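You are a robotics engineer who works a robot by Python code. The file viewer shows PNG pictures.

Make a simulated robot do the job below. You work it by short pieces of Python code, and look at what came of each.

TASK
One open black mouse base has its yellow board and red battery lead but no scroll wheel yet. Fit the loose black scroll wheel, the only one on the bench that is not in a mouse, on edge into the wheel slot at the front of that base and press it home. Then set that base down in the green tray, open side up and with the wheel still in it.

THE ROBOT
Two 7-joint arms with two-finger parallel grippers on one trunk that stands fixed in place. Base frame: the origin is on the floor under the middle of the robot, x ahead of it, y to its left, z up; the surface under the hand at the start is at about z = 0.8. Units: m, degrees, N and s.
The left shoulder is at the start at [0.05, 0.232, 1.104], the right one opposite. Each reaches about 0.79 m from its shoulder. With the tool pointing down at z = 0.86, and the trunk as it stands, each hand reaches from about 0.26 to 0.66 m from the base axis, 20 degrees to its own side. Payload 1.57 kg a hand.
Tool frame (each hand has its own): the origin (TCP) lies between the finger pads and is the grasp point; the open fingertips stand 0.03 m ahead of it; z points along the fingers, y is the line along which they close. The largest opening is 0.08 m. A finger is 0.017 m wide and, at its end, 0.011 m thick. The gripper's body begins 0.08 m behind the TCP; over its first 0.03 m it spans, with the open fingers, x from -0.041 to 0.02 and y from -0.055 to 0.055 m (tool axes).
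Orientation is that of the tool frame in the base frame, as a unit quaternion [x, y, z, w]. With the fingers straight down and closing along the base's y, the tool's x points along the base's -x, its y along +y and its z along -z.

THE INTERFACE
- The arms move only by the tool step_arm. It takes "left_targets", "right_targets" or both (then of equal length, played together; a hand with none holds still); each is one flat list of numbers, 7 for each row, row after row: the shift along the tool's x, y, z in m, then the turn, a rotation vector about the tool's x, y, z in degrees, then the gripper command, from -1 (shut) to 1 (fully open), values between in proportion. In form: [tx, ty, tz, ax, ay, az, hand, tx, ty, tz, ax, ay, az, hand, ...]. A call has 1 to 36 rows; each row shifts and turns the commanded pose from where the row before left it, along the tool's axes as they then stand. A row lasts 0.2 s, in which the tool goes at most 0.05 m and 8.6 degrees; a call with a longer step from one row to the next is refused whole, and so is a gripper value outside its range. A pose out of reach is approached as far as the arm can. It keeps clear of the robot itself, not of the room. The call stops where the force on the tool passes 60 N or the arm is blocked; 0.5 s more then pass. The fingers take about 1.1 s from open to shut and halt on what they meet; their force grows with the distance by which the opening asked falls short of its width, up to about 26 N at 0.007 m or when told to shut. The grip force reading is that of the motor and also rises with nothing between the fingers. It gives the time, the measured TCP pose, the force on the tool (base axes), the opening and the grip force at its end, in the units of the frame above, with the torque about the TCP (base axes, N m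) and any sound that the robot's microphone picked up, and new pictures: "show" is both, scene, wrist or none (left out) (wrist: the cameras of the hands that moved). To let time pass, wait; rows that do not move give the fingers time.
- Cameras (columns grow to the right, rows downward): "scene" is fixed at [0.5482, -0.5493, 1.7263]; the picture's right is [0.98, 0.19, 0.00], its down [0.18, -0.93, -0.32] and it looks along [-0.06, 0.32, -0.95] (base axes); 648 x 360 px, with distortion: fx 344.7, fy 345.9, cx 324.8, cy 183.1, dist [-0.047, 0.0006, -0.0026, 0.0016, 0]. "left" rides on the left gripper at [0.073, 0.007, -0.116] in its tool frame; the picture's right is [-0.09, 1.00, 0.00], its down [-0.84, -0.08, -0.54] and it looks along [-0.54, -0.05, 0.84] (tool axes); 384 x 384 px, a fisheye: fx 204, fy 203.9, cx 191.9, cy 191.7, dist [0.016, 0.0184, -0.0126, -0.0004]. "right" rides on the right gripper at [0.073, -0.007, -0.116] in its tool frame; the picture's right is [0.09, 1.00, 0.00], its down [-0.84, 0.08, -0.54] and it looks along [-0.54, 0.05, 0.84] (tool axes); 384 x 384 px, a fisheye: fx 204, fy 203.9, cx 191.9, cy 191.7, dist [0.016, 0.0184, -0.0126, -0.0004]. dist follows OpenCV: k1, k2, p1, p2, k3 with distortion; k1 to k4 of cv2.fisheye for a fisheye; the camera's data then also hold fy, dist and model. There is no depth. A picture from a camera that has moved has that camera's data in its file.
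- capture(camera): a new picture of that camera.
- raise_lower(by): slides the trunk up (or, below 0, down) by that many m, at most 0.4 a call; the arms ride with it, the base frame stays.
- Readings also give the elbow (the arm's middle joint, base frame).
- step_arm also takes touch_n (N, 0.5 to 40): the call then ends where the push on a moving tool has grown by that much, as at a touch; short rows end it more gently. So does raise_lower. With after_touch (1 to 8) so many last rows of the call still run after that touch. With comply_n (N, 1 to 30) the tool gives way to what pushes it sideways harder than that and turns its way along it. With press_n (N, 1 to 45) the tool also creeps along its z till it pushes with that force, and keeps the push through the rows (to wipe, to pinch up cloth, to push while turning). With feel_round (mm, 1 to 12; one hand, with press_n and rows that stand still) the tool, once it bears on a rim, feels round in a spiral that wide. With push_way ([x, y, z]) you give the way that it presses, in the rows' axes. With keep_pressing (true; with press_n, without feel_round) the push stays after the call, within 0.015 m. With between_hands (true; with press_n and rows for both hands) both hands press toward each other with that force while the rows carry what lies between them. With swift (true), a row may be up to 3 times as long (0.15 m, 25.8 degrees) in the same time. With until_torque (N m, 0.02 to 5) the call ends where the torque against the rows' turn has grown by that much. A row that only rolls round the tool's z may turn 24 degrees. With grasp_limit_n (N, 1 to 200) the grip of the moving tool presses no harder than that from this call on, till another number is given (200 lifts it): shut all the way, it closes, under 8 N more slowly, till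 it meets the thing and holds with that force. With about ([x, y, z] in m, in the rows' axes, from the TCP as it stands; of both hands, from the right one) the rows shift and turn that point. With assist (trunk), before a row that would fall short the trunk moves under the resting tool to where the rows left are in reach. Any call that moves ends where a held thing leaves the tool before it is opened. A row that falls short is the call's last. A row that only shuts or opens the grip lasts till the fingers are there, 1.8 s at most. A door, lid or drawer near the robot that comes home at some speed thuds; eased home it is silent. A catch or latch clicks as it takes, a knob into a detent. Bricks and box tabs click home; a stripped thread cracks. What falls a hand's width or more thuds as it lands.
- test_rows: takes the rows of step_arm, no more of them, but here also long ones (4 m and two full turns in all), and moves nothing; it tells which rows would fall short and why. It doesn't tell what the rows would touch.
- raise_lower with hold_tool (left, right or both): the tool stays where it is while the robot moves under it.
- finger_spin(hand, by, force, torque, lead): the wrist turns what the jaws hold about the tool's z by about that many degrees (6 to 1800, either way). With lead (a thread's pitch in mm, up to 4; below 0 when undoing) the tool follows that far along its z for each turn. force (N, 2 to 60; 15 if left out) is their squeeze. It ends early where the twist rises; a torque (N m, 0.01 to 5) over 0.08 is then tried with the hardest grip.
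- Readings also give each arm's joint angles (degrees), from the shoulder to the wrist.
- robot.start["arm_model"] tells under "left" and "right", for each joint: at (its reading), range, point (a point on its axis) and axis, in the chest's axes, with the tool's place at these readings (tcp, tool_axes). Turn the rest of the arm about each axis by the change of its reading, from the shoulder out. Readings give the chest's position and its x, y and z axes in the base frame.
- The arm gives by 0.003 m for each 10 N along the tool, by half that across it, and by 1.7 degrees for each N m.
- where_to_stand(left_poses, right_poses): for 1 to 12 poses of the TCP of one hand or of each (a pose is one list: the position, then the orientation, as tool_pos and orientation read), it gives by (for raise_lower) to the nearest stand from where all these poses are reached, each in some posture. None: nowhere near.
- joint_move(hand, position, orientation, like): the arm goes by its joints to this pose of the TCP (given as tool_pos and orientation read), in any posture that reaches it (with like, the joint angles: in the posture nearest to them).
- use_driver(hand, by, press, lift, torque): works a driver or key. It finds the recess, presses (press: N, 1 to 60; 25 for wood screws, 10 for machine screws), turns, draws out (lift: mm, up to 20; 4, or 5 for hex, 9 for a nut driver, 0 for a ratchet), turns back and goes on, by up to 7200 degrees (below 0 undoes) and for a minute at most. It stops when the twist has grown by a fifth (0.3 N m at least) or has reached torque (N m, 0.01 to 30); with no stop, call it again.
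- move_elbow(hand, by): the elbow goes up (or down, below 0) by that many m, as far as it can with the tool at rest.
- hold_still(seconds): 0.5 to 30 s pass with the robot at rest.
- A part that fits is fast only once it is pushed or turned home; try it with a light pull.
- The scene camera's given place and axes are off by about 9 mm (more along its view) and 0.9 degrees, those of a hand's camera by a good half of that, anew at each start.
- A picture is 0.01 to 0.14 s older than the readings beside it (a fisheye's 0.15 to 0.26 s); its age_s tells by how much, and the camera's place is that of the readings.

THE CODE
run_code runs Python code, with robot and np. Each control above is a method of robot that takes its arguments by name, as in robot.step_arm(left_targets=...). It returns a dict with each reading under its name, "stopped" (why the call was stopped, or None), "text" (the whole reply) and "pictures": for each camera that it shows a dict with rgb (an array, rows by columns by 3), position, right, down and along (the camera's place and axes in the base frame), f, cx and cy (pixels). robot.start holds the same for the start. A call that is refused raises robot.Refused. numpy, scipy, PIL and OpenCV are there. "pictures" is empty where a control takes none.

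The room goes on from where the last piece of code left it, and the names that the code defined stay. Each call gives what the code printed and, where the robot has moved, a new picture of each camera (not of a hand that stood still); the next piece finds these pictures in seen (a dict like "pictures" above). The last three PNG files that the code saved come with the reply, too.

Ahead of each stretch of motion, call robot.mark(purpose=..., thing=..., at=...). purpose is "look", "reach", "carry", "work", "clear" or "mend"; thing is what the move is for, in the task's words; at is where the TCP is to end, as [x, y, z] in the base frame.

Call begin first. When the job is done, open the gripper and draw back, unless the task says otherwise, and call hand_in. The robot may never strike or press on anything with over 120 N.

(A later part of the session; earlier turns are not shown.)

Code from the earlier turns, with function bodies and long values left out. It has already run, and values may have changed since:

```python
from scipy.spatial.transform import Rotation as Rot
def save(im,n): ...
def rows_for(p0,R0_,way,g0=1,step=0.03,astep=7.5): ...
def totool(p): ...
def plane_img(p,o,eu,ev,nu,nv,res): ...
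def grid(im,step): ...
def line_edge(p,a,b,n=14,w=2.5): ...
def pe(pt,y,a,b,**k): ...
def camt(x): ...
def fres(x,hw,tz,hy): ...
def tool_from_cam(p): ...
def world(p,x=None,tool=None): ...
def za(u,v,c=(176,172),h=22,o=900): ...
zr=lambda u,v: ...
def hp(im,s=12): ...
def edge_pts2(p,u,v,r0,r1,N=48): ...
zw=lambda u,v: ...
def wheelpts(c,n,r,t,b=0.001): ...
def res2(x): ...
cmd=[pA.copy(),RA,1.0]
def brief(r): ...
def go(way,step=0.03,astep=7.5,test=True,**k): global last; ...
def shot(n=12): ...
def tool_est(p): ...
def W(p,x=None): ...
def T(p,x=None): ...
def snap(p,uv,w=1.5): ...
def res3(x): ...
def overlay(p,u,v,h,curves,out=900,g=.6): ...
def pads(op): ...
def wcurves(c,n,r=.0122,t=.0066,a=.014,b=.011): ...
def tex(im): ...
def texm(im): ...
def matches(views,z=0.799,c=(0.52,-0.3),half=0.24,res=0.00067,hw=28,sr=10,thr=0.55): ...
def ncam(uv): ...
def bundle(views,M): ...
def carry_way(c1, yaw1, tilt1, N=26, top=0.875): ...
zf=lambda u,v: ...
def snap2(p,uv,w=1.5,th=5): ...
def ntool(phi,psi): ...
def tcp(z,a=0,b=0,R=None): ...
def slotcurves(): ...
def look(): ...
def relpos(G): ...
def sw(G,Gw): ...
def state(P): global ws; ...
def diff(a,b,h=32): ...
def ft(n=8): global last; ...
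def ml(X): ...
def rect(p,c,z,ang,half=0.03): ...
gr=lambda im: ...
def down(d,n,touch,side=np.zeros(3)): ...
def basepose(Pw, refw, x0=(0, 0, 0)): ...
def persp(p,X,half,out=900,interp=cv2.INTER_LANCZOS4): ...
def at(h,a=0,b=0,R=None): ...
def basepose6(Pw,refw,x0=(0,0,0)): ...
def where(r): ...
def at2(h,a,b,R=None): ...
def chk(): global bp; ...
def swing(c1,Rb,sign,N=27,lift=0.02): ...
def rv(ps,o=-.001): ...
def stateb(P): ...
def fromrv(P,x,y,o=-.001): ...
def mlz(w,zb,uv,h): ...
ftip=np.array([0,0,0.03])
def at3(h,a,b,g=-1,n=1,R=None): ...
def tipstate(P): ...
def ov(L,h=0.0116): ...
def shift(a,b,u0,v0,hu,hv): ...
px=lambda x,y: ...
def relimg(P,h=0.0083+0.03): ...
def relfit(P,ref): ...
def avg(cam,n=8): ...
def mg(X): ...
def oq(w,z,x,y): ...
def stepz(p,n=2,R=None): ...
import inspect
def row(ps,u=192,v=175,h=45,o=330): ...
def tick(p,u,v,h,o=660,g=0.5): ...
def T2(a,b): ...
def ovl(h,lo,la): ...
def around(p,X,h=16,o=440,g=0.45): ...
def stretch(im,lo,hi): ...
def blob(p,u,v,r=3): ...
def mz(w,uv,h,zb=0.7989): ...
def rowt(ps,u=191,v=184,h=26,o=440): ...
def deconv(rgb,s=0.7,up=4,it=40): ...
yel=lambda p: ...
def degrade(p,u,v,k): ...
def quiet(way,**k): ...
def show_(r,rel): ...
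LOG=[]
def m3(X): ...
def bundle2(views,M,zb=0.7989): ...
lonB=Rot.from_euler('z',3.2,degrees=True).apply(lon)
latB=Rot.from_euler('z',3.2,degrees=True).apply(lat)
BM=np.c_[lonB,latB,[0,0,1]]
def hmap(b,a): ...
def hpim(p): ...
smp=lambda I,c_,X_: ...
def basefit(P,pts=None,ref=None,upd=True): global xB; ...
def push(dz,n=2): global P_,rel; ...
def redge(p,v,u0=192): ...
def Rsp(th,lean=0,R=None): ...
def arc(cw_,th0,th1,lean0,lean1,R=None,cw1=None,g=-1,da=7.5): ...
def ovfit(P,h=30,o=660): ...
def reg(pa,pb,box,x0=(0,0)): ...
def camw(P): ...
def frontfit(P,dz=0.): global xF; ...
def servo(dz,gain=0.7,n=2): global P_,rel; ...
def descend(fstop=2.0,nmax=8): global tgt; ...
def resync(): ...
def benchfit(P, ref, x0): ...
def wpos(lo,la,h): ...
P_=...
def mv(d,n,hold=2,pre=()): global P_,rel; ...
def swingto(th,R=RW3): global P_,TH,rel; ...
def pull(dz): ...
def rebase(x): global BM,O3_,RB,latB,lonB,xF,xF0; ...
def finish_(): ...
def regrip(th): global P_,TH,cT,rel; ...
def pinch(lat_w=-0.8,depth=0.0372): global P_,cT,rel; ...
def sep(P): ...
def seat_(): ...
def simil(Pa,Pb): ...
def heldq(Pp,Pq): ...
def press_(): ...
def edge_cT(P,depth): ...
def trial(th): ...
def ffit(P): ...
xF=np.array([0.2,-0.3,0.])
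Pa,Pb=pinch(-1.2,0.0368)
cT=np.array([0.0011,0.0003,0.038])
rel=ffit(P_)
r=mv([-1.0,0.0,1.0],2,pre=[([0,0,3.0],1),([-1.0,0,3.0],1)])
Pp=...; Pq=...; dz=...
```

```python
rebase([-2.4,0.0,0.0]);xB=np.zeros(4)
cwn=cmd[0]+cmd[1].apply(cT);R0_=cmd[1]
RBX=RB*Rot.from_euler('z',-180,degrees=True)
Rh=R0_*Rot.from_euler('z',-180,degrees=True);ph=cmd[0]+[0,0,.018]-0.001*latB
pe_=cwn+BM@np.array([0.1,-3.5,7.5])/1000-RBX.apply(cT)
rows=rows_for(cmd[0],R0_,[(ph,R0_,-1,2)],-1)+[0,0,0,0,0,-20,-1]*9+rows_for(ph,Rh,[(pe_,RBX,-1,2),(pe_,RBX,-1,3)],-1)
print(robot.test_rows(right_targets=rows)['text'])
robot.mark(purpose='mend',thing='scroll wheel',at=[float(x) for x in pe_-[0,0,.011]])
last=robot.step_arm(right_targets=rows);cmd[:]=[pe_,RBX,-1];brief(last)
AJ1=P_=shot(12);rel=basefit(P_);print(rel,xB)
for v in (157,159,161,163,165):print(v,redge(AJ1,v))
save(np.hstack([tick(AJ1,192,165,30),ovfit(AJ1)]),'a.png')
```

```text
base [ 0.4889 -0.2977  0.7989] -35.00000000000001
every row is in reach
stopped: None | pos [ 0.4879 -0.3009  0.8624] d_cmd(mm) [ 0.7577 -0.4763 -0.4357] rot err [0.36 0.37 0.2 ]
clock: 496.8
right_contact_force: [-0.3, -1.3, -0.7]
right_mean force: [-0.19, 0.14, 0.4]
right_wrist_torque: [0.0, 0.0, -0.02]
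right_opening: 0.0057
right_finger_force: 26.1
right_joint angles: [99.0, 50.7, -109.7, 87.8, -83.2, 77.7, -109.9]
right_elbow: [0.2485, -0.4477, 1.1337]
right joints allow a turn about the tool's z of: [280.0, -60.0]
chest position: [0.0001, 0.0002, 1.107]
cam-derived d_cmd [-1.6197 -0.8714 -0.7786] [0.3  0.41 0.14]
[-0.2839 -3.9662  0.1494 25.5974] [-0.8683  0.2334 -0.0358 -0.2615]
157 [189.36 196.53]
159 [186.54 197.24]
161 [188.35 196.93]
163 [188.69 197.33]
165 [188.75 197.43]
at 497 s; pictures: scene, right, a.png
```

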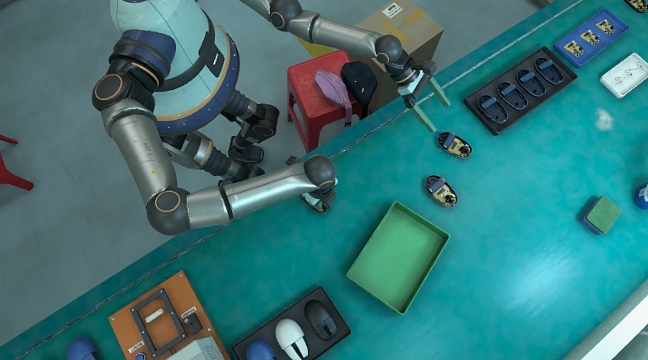

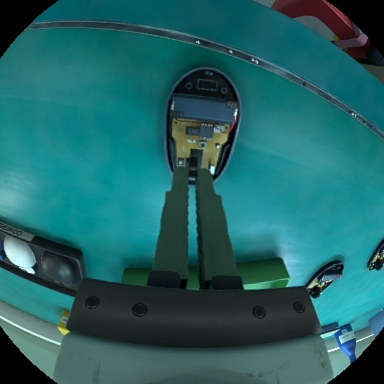

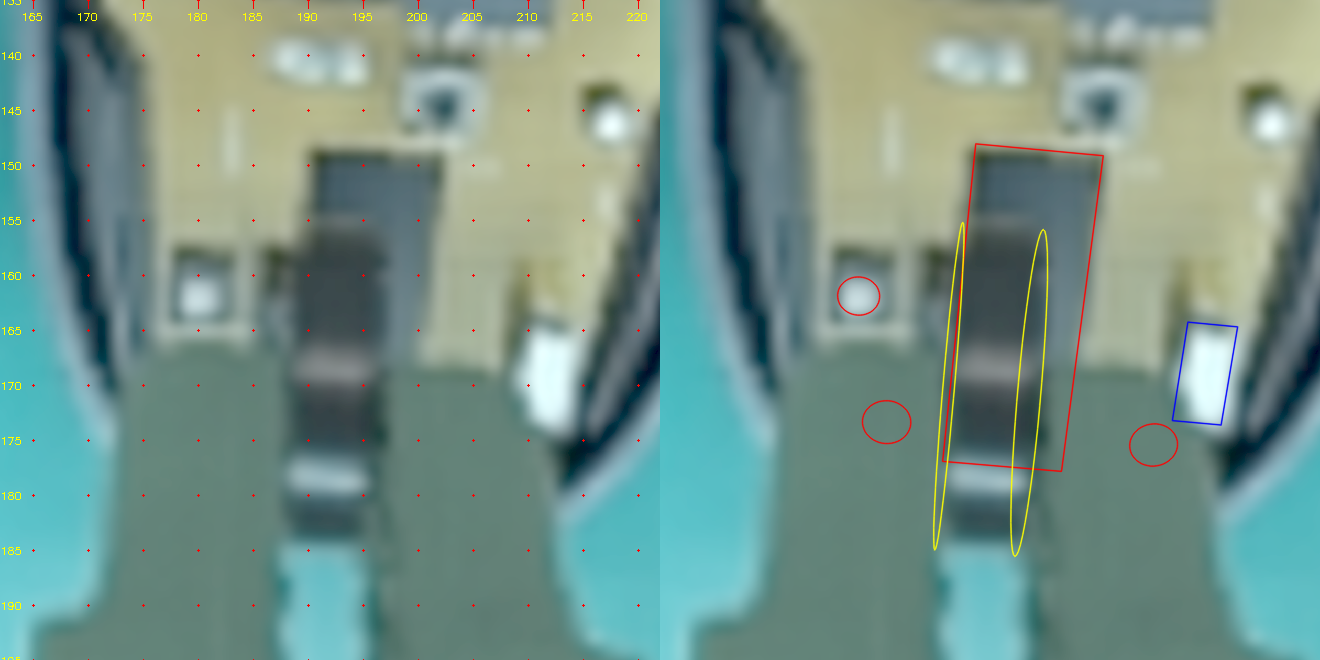

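```python
_ff2=ffit
def ffit(P):
    if cmd[1].apply([0,1,0])@latB>0.7:
        rl=basefit(P);xF[:]=xB[:3];return rl
    return _ff2(P)
r=mv([0.3,0.1,-5.3],2)
if r['right_mean force'][2]<1.3:
    r=mv([-rel[0]*.6,(-3.5-rel[1])*.6,-2.2],2)
if r['right_mean force'][2]<1.3:
    r=mv([-rel[0]*.6,(-3.1-rel[1])*.7,-2.0],2,pre=[([-rel[0]*.6,(-3.1-rel[1])*.7,0],1)])
save(np.hstack([ovfit(LOG[-2][1]),ovfit(P_)]),'a.png')
```

```text
497.7 F [0.21, -0.29, 0.16] T [0.01, -0.02, 0.01] open 0.0057 heard None None rel [-0.28 -3.93  0.15 20.32 -0.24 -0.03 -0.02]
498.6 F [0.32, -0.1, 1.59] T [0.02, 0.05, 0.02] open 0.0057 heard None None rel [-0.34 -3.88  0.19 18.65 -0.69 -0.72 -0.08]
at 499 s; pictures: scene, right, a.png
```

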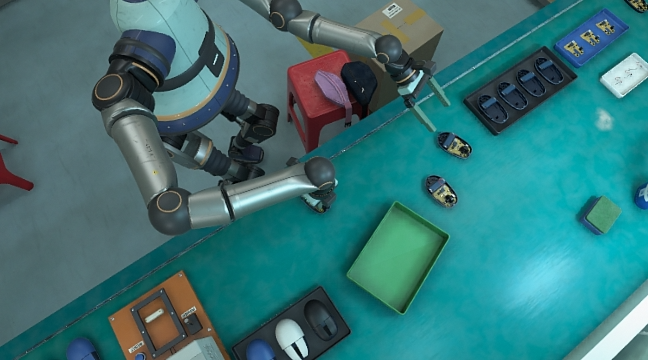

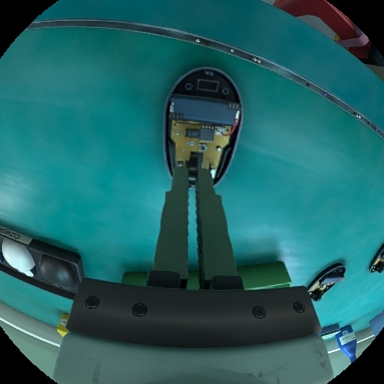

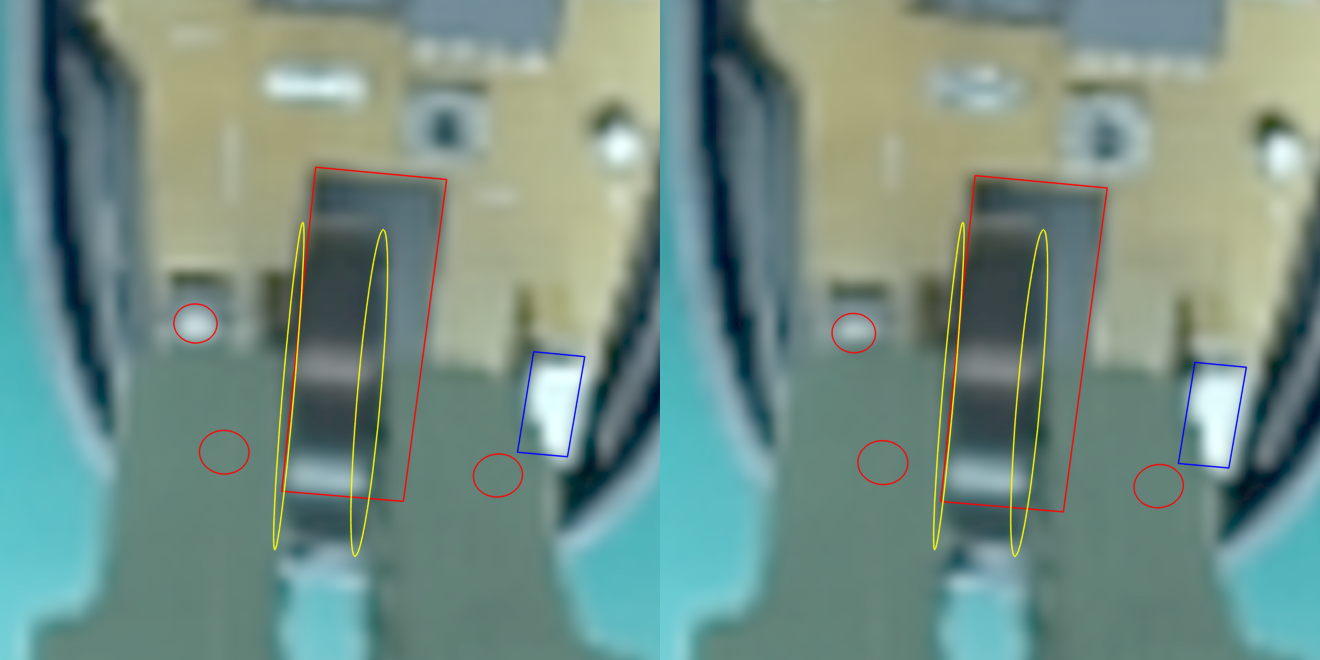

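```python
r=mv([0.5,0.7,-1.0],3,pre=[([0.2,0.3,0.8],1),([0.5,0.7,0.6],1)])
save(np.hstack([ovfit(LOG[-2][1]),ovfit(P_)]),'a.png')
```

```text
500.1 F [0.87, -0.02, 1.75] T [0.02, -0.04, 0.02] open 0.0057 heard None None rel [ 0.13 -3.4   0.19 17.78 -0.74 -0.15 -0.09]
at 500 s; pictures: scene, a.png
```

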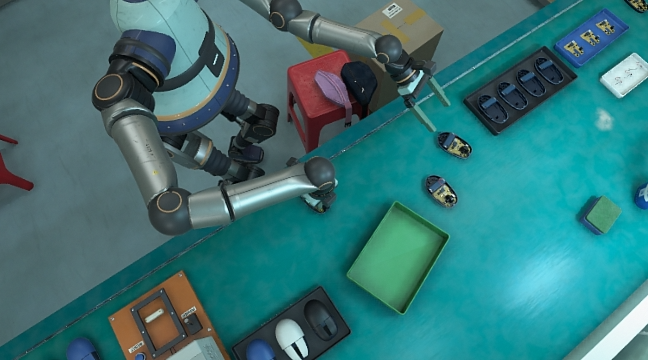

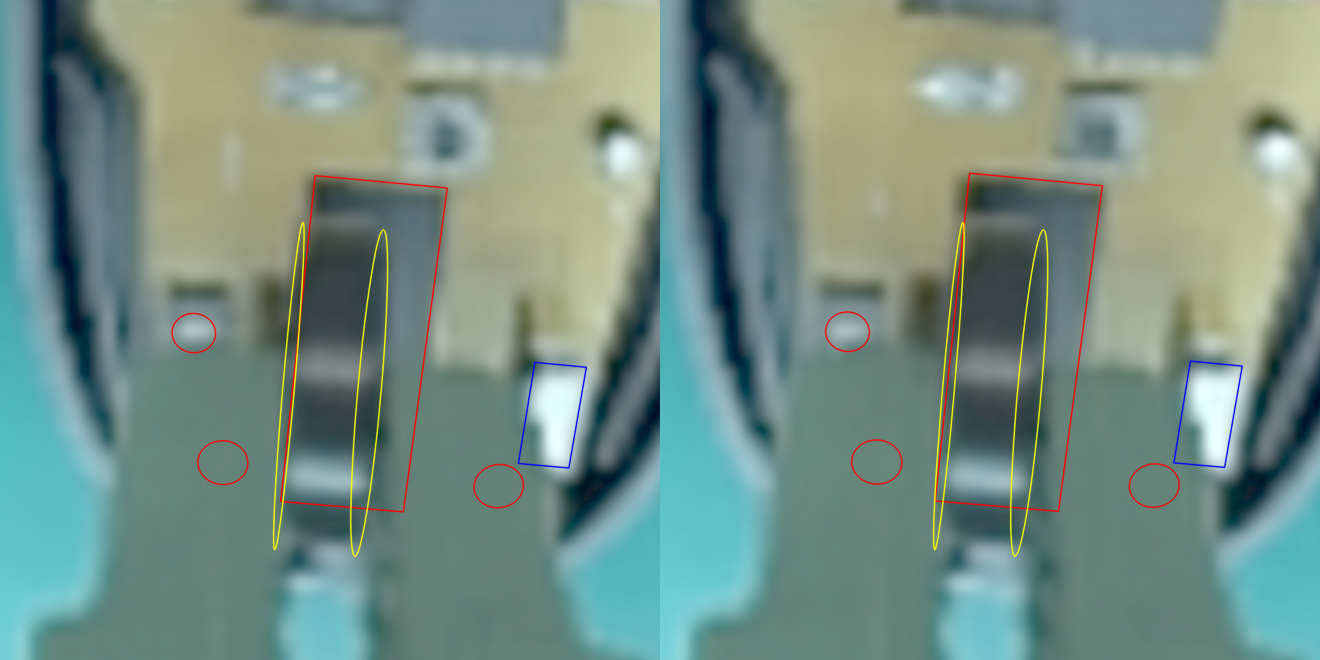

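```python
r=mv([0.3,0.7,-1.5],3,pre=[([0.1,0.3,0.9],1),([0.3,0.7,0.7],1)])
save(np.hstack([ovfit(LOG[-2][1]),ovfit(P_)]),'a.png')
```

```text
501.6 F [0.04, -0.01, 0.34] T [0.02, 0.0, 0.03] open 0.0057 heard None None rel [ 0.66 -2.77  0.09 16.1  -0.39  0.    0.01]
at 502 s; pictures: scene, a.png
```

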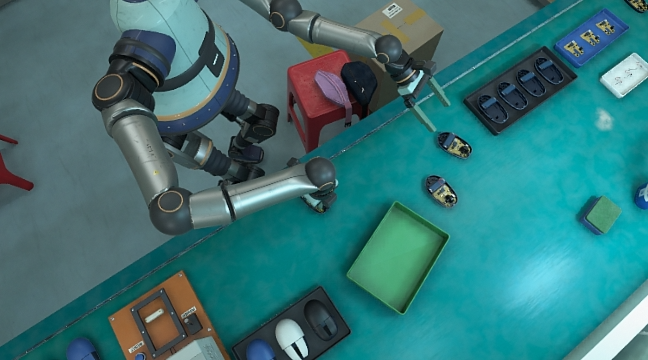

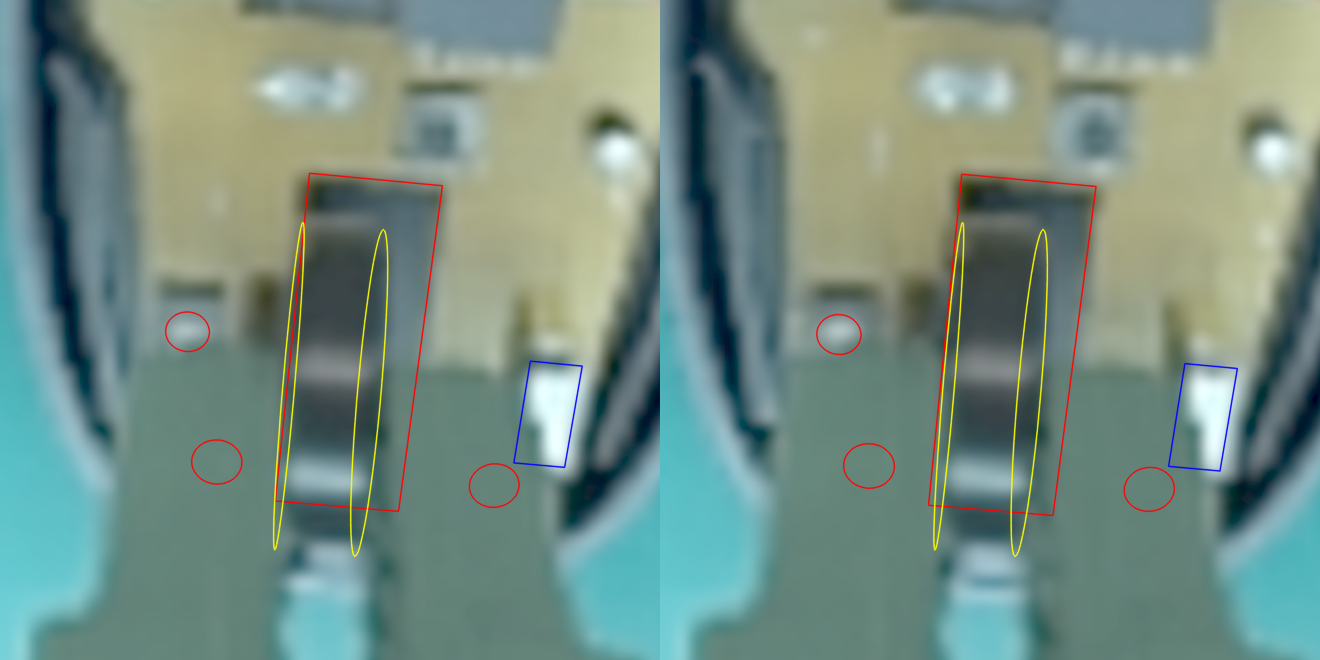

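```python
r=mv([-0.1,0.2,-1.2],2)
r=mv([0,1.5,0.2],3)
save(np.hstack([ovfit(LOG[-2][1]),ovfit(P_)]),'a.png')
```

```text
502.5 F [-0.51, -0.13, 0.83] T [0.01, 0.01, -0.04] open 0.0057 heard None None rel [ 0.54 -2.92  0.05 15.28 -0.88 -0.2   0.03]
503.6 F [-0.94, -1.73, 2.62] T [-0.12, 0.05, -0.01] open 0.0056 heard None None rel [ 0.6  -2.88 -0.37 15.16 -0.31  2.28  0.48]
at 504 s; pictures: scene, a.png
```

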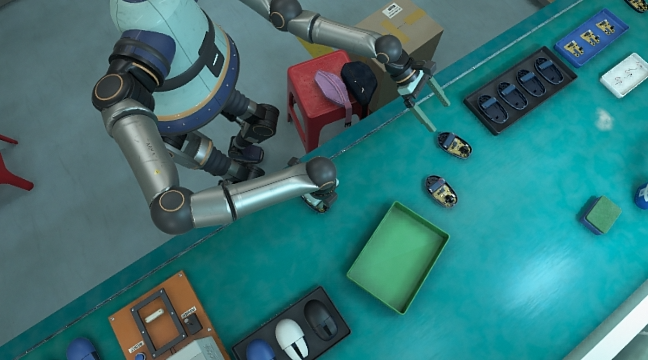

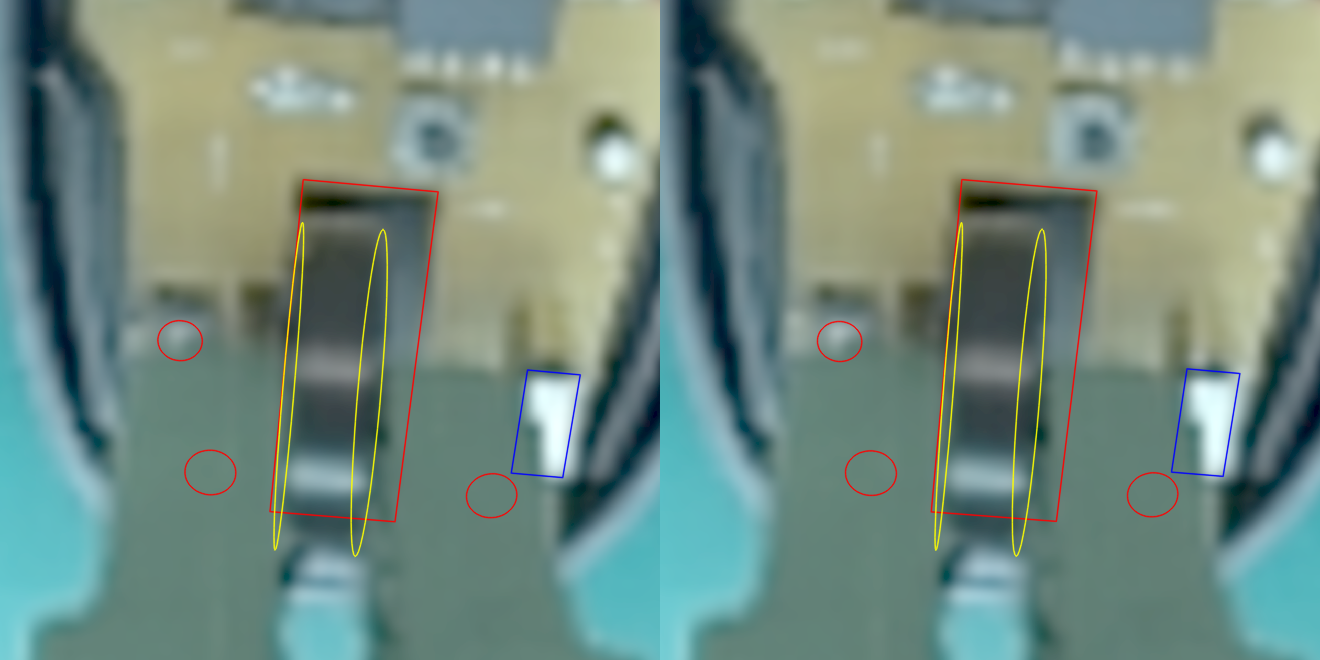

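```python
r=mv([0,-0.3,-5.0],4)
r=mv([0,0.9,-0.5],3)
save(np.hstack([ovfit(LOG[-2][1]),ovfit(P_)]),'a.png')
```

```text
504.9 F [-0.33, 0.53, 9.21] T [-0.18, 0.06, 0.02] open 0.0056 heard None None rel [ 0.65 -2.67 -0.43 14.85 -0.34  2.55  0.55]
506.1 F [-1.31, -0.6, 9.69] T [-0.25, 0.15, -0.03] open 0.0056 heard None None rel [ 0.69 -2.3  -0.42 14.56 -0.24  1.9   0.6 ]
at 506 s; pictures: scene, a.png
```

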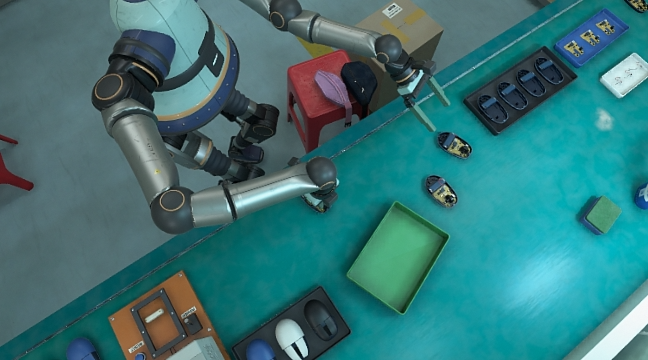

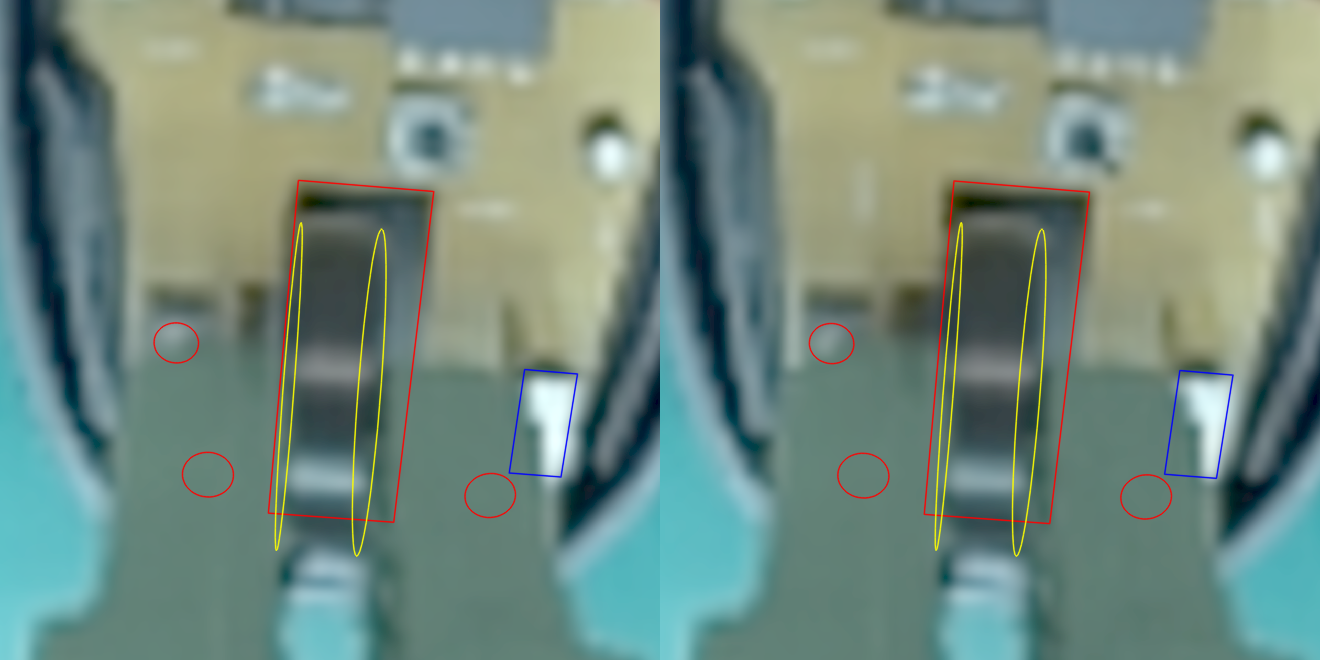

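```python
r=mv([0,-0.7,5.2],4)
cwn=cmd[0]+cmd[1].apply(cT);tipc=cwn+BM@np.array([0.5-rel[0],0.3-rel[1],20.5-rel[3]])/1000
p=tipc-RBX.apply(ftip+np.array([0,0.0003,0]))
robot.mark(purpose='reach',thing='scroll wheel axle',at=[float(x) for x in p-[0,0,.0075]])
r,P_=quiet([(cmd[0],RBX,-0.6,1),(cmd[0]+[0,0,.001]+0.002*latB,RBX,-0.05,3),(p,RBX,-0.05,2),(p,RBX,-0.05,2)])
cT=np.array([0,0.0003,0.030]);rel=ffit(P_);show_(r,np.r_[rel,xF]);AK1=P_
save(np.hstack([tick(AK1,192,165,25),ovfit(AK1)]),'a.png')
```

```text
507.5 F [1.17, 0.99, 2.19] T [0.05, -0.02, -0.01] open 0.0056 heard None None rel [ 0.7  -2.25 -0.46 14.83 -0.33  1.36  0.58]
510.1 F [-0.3, -0.21, -0.34] T [0.0, 0.01, -0.01] open 0.0376 heard None None rel [ 0.68  0.35 -0.47 20.48 -0.59  1.34  0.57]
at 510 s; pictures: scene, right, a.png
```

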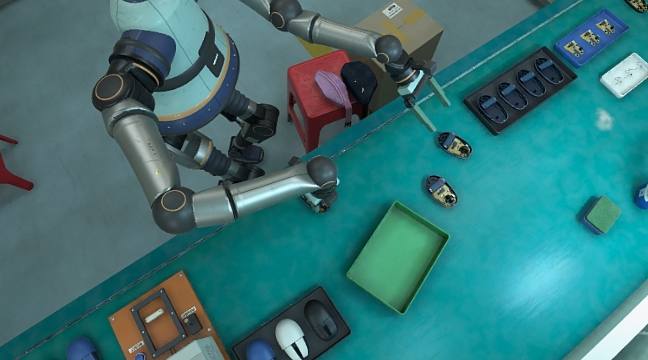

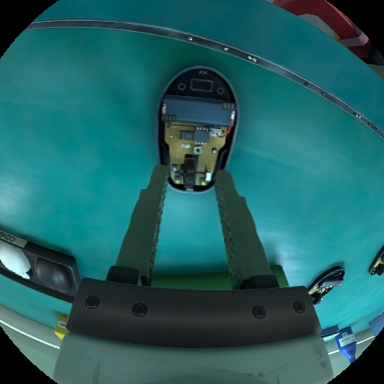

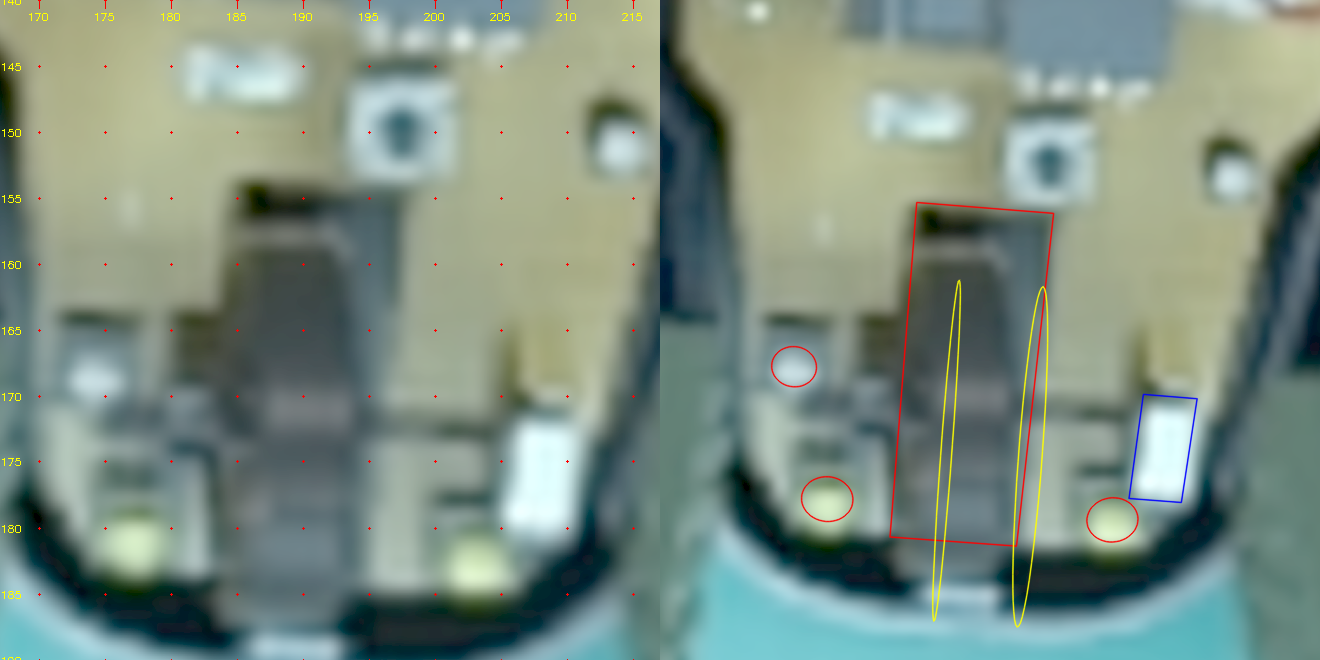

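```python
g=AK1['rgb'].astype(float)@[.299,.587,.114];print(g[167:178,197:202].mean(1).round())
r=mv([-0.3,0,-7.2],3)
if r['right_mean force'][2]<1.3:
    robot.mark(purpose='work',thing='scroll wheel axle',at=[float(x) for x in cmd[0]])
    r,P_=quiet([(cmd[0],RBX,-0.42,6),(cmd[0],RBX,-0.42,4)],grasp_limit_n=8);rel=ffit(P_);show_(r,np.r_[rel,xF]);print(r['right_finger_force']);AK2=P_
save(np.hstack([tick(LOG[-1][1],192,170,25),tick(P_,192,170,25)]),'a.png')
```

```text
[104. 107. 106. 112.  83.  56.  58.  98. 106. 105.  93.]
511.2 F [-0.33, -0.07, 0.54] T [0.01, -0.04, 0.01] open 0.0376 heard None None rel [-0.15 -0.18 -0.33 12.96  0.26  1.62  0.44]
518.2 F [0.19, 0.27, 0.31] T [-0.05, -0.01, -0.01] open 0.0285 heard None None rel [-0.12  1.16  0.06 12.94 -0.67 -0.57  0.05]
7.4
at 518 s; pictures: scene, right, a.png
```

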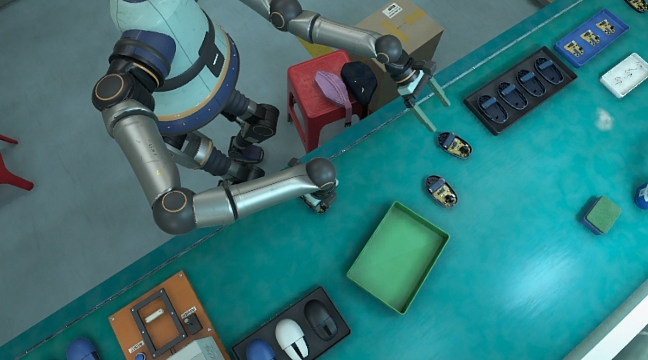

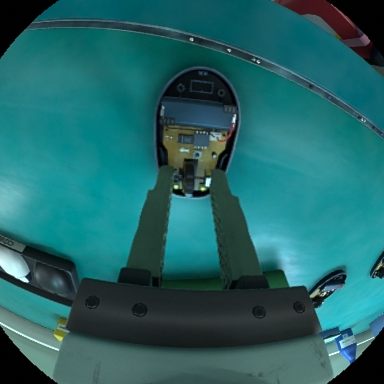

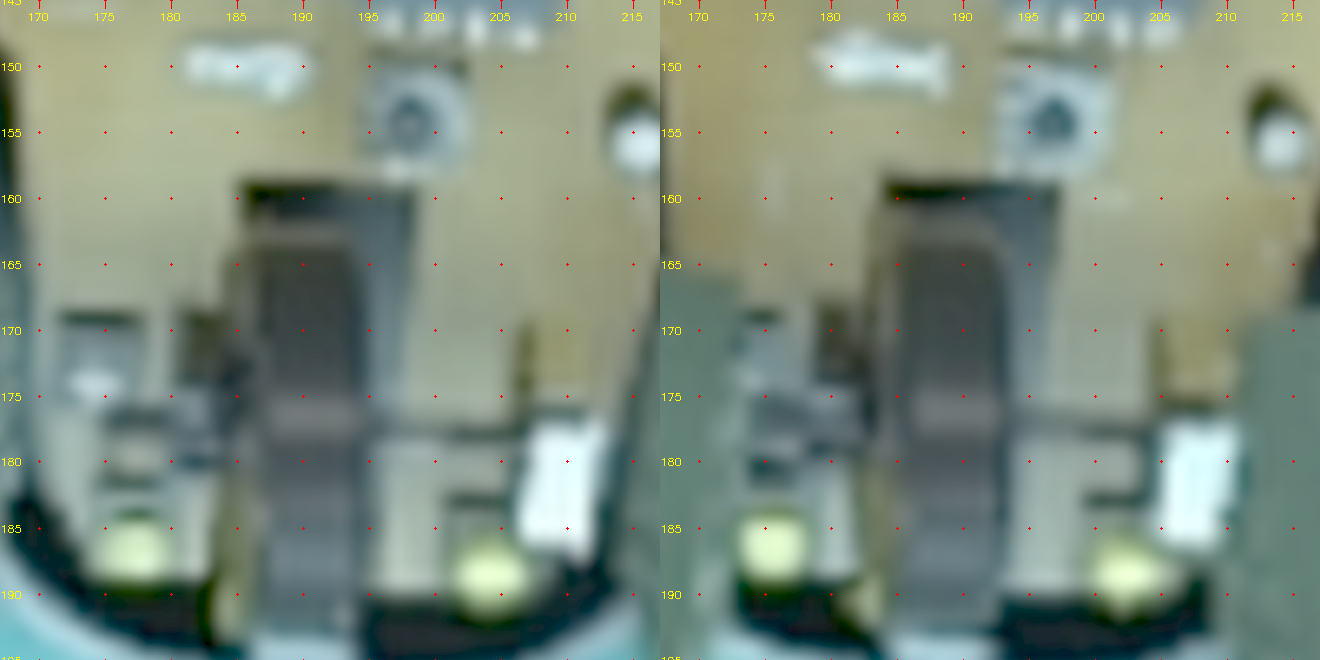

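```python
for f_ in (15,24):
    r,P_=quiet([(cmd[0],RBX,-0.55,1),(cmd[0],RBX,-0.55,3)],grasp_limit_n=f_);rel=ffit(P_);show_(r,np.r_[rel,xF]);print(r['right_finger_force']);AK3=P_
    if r.get('heard') or r['right_opening']<0.027: break
save(np.hstack([tick(AK2,192,175,25),tick(P_,192,175,25)]),'a.png')
```

```text
524.0 F [0.06, -0.06, 0.64] T [-0.01, 0.04, 0.02] open 0.0275 heard None None rel [-0.14  1.14 -0.1  13.04 -0.68 -0.53  0.2 ]
15.2
526.1 F [0.29, 0.13, 0.83] T [-0.04, 0.0, 0.01] open 0.0276 heard None None rel [-0.15  1.14 -0.11 13.06 -0.55  0.32  0.22]
25.1
at 527 s; pictures: scene, a.png
```

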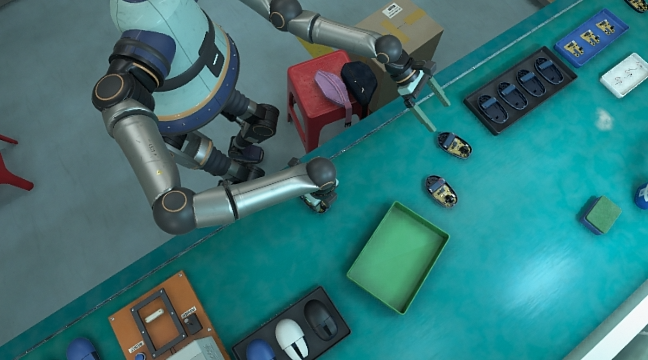

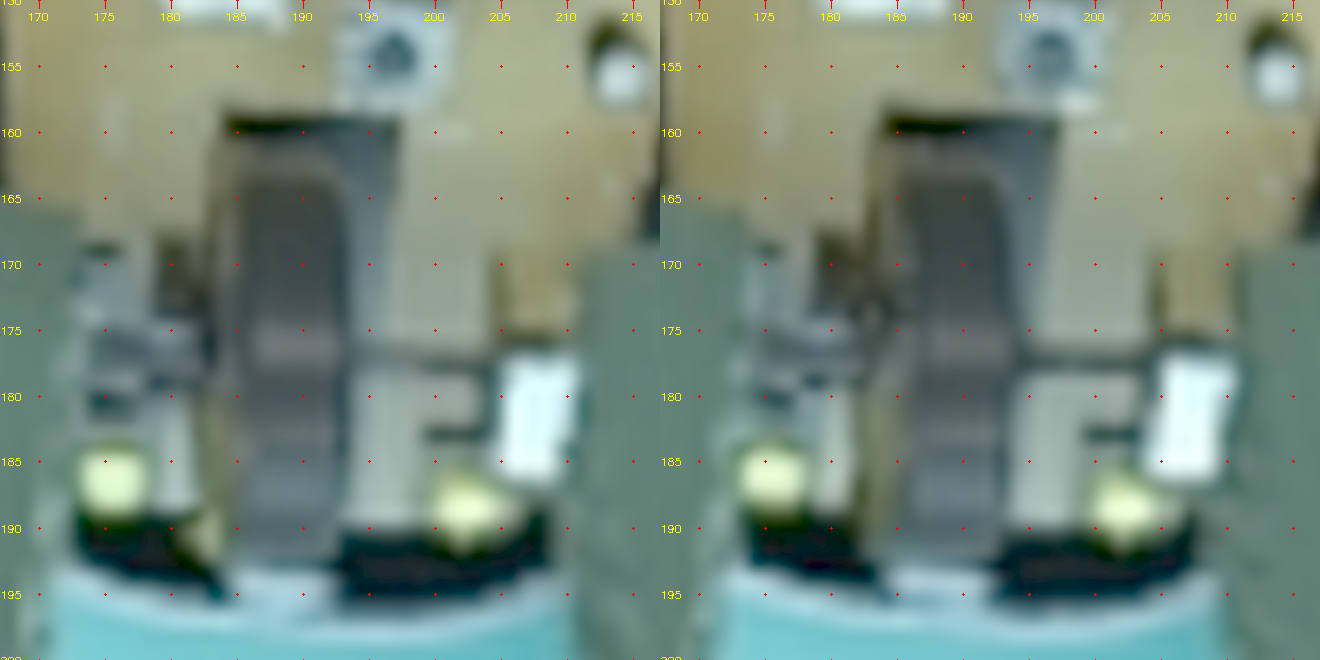

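```python
rebase([-0.6,-0.2,0.2]);xB=np.zeros(4)
pk=cmd[0].copy();tipc=pk+RBX.apply(cT)
cwn=tipc+BM@np.array([-rel[0],-2.7-rel[1],15.0-rel[3]])/1000
cT=np.array([0,0.0003,0.0365]);Rn=Rsp(30,0,RB)
ph=pk+[0,0,.022];pa=cwn-Rn.apply(cT+[0,0,.008])
rows=rows_for(pk,RBX,[(pk,RBX,-0.1,1),(pk+[0,0,.002],RBX,-0.1,1),(ph,RBX,-0.1,2)],cmd[2])
for k in range(9): rows+=[0,0,0,0,0,20,-0.1-0.4*(k+1)/9]
rows+=rows_for(ph,RB,[(cwn-Rn.apply(cT+[0,0,.013]),Rn,-0.5,4),(pa,Rn,-0.5,1),(pa,Rn,-0.5,3)],-0.5)
print(robot.test_rows(right_targets=rows)['text'])
robot.mark(purpose='mend',thing='scroll wheel',at=[float(x) for x in cwn-Rn.apply(cT)])
last=robot.step_arm(right_targets=rows);cmd[:]=[pa,Rn,-0.5];brief(last);TH=30
P_=shot(12);rel=ffit(P_);xF[2]=0;rel=ffit(P_);print(rel,xF);xF[2]=0
save(np.hstack([tick(P_,192,165,30),ovfit(P_)]),'a.png')
```

```text
base [ 0.4883 -0.2975  0.7989] -34.800000000000004
every row is in reach
stopped: None | pos [ 0.5058 -0.3124  0.8527] d_cmd(mm) [-0.9249 -1.6208  0.2103] rot err [ 0.42  0.5  -0.21]
clock: 533.5
right_contact_force: [0.1, 0.7, 0.2]
right_mean force: [0.01, -0.11, -0.17]
right_wrist_torque: [0.01, -0.02, -0.01]
right_opening: 0.0205
right_finger_force: 0.1
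right_joint angles: [88.2, 30.1, -110.3, 33.7, -54.7, 101.7, 36.7]
right_elbow: [0.3135, -0.3608, 1.09]
right joints allow a turn about the tool's z of: [140.0, -210.0]
chest position: [0.001, -0.0009, 1.106]
heard: pop
cam-derived d_cmd [ 0.3609 -1.9326 -1.6523] [ 0.51  0.3  -0.21]
[ 5.5226 -1.6295 -0.6704 21.0661] [-1.0009 -0.6262  0.5297]
at 534 s; pictures: scene, right, a.png
```

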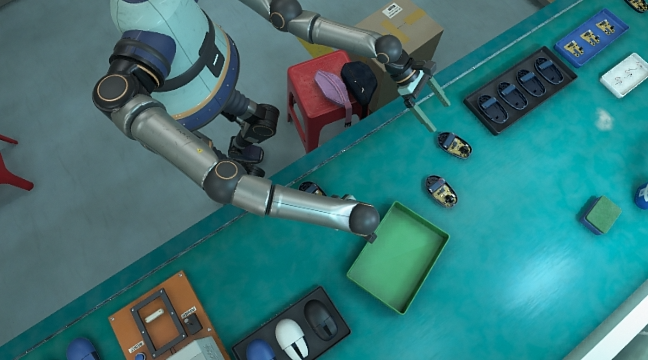

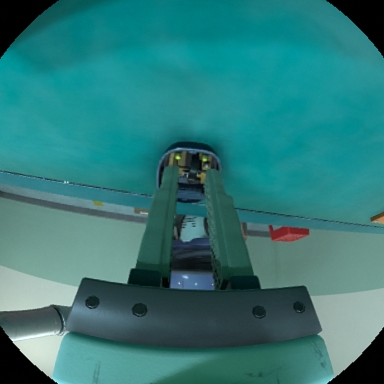

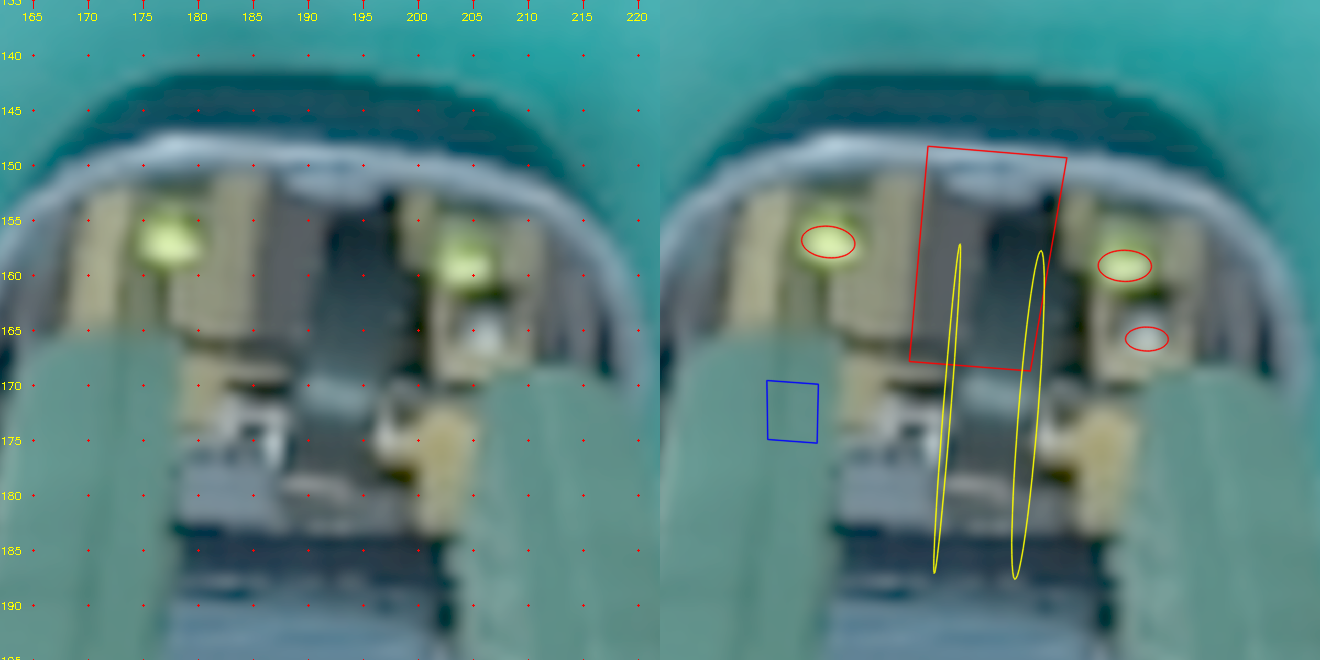

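```python
cwn=cmd[0]+cmd[1].apply(cT);cT=np.array([0,0.0003,0.030])
tipc=cwn+BM@np.array([-rel[0],1.0-rel[1],20.5-rel[3]])/1000;p=tipc-RB.apply(cT)
robot.mark(purpose='reach',thing='scroll wheel axle',at=[float(x) for x in p-[0,0,.0075]])
Rm=Rsp(15,0,RB)
r,P_=quiet([(tipc+[0,0,.006]+0.003*lonB-0.001*latB-Rm.apply(cT),Rm,-0.2,2),(p+[0,0,.003],RB,-0.05,2),(p,RB,-0.05,1),(p,RB,-0.05,2)]);TH=0;rel=ffit(P_);rel=ffit(P_);show_(r,np.r_[rel,xF])
r=mv([-rel[0]*.8,(1.0-rel[1])*.8,13.2-rel[3]],3);AL1=P_
def grip(g,n=2,**k):
    global rel,P_
    r,P_=quiet([(cmd[0],cmd[1],g,1),(cmd[0],cmd[1],g,n)],**k);rel=ffit(P_);show_(r,np.r_[rel,xF]);print('grip force',r['right_finger_force']);LOG.append((r,P_,rel.copy()));return r
if r['right_mean force'][2]<1.3:
    robot.mark(purpose='work',thing='scroll wheel axle',at=[float(x) for x in cmd[0]])
    r=grip(-0.2,1);r=grip(-0.55,3);AL2=P_
save(np.hstack([tick(AL1,192,175,25),tick(P_,192,175,25)]),'a.png')
```

```text
535.0 F [0.07, 0.18, 0.14] T [-0.02, 0.03, 0.03] open 0.0384 heard None None rel [ 0.55  1.05 -0.06 21.26 -0.69 -0.31 -0.13]
536.1 F [0.36, -0.13, 0.0] T [-0.01, -0.03, 0.01] open 0.0384 heard None None rel [-0.62  0.34 -0.31 13.29 -0.67 -0.35  0.13]
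536.9 F [-0.01, -0.1, 0.2] T [0.0, 0.0, -0.02] open 0.0324 heard None None rel [-0.72  0.38 -0.42 13.42 -0.52 -0.32  0.24]
grip force 0.0
542.7 F [-0.11, -0.02, 0.69] T [0.01, 0.03, -0.02] open 0.0276 heard snap None rel [-0.76  0.69 -0.38 13.39 -1.4  -0.35  0.2 ]
grip force 23.9
at 543 s; pictures: scene, right, a.png
```

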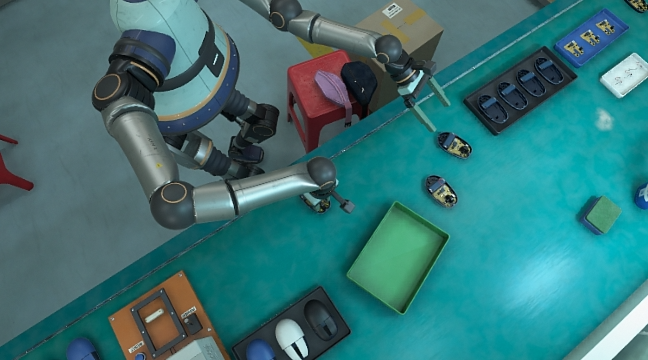

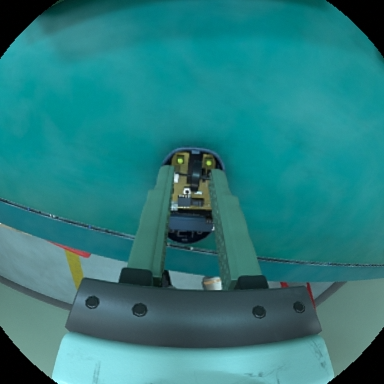

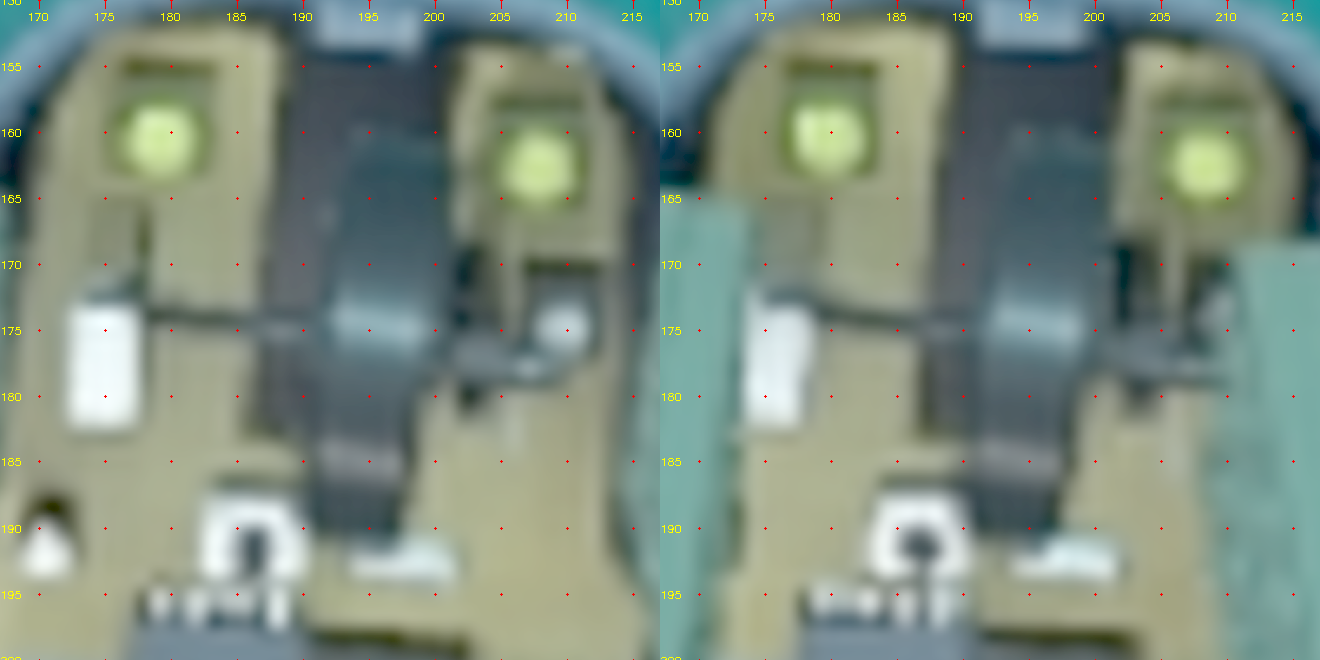

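```python
src=inspect.getsource(mv).replace("if r.get('heard'): raise Exception('HEARD '+str(r['heard']))","pass");exec(src)
pAL=cmd[0].copy()
r=mv([0,-0.2,-3.0],3);AL3=P_
if not r.get('heard'):
    r=mv([0,-0.3,-3.5],3);AL3=P_
save(np.hstack([tick(AL2,192,175,25),tick(P_,192,175,25)]),'a.png')
```

```text
546.5 F [-0.43, 1.54, 4.44] T [-0.08, 0.03, -0.02] open 0.0276 heard None None rel [-1.02  0.69 -0.33 12.69  0.28 -0.22  0.15]
548.4 F [-2.65, 0.39, 13.83] T [-0.05, 0.16, -0.02] open 0.0276 heard None None rel [-1.01  0.71 -0.07 12.59  0.33 -0.17 -0.11]
at 549 s; pictures: scene, a.png
```

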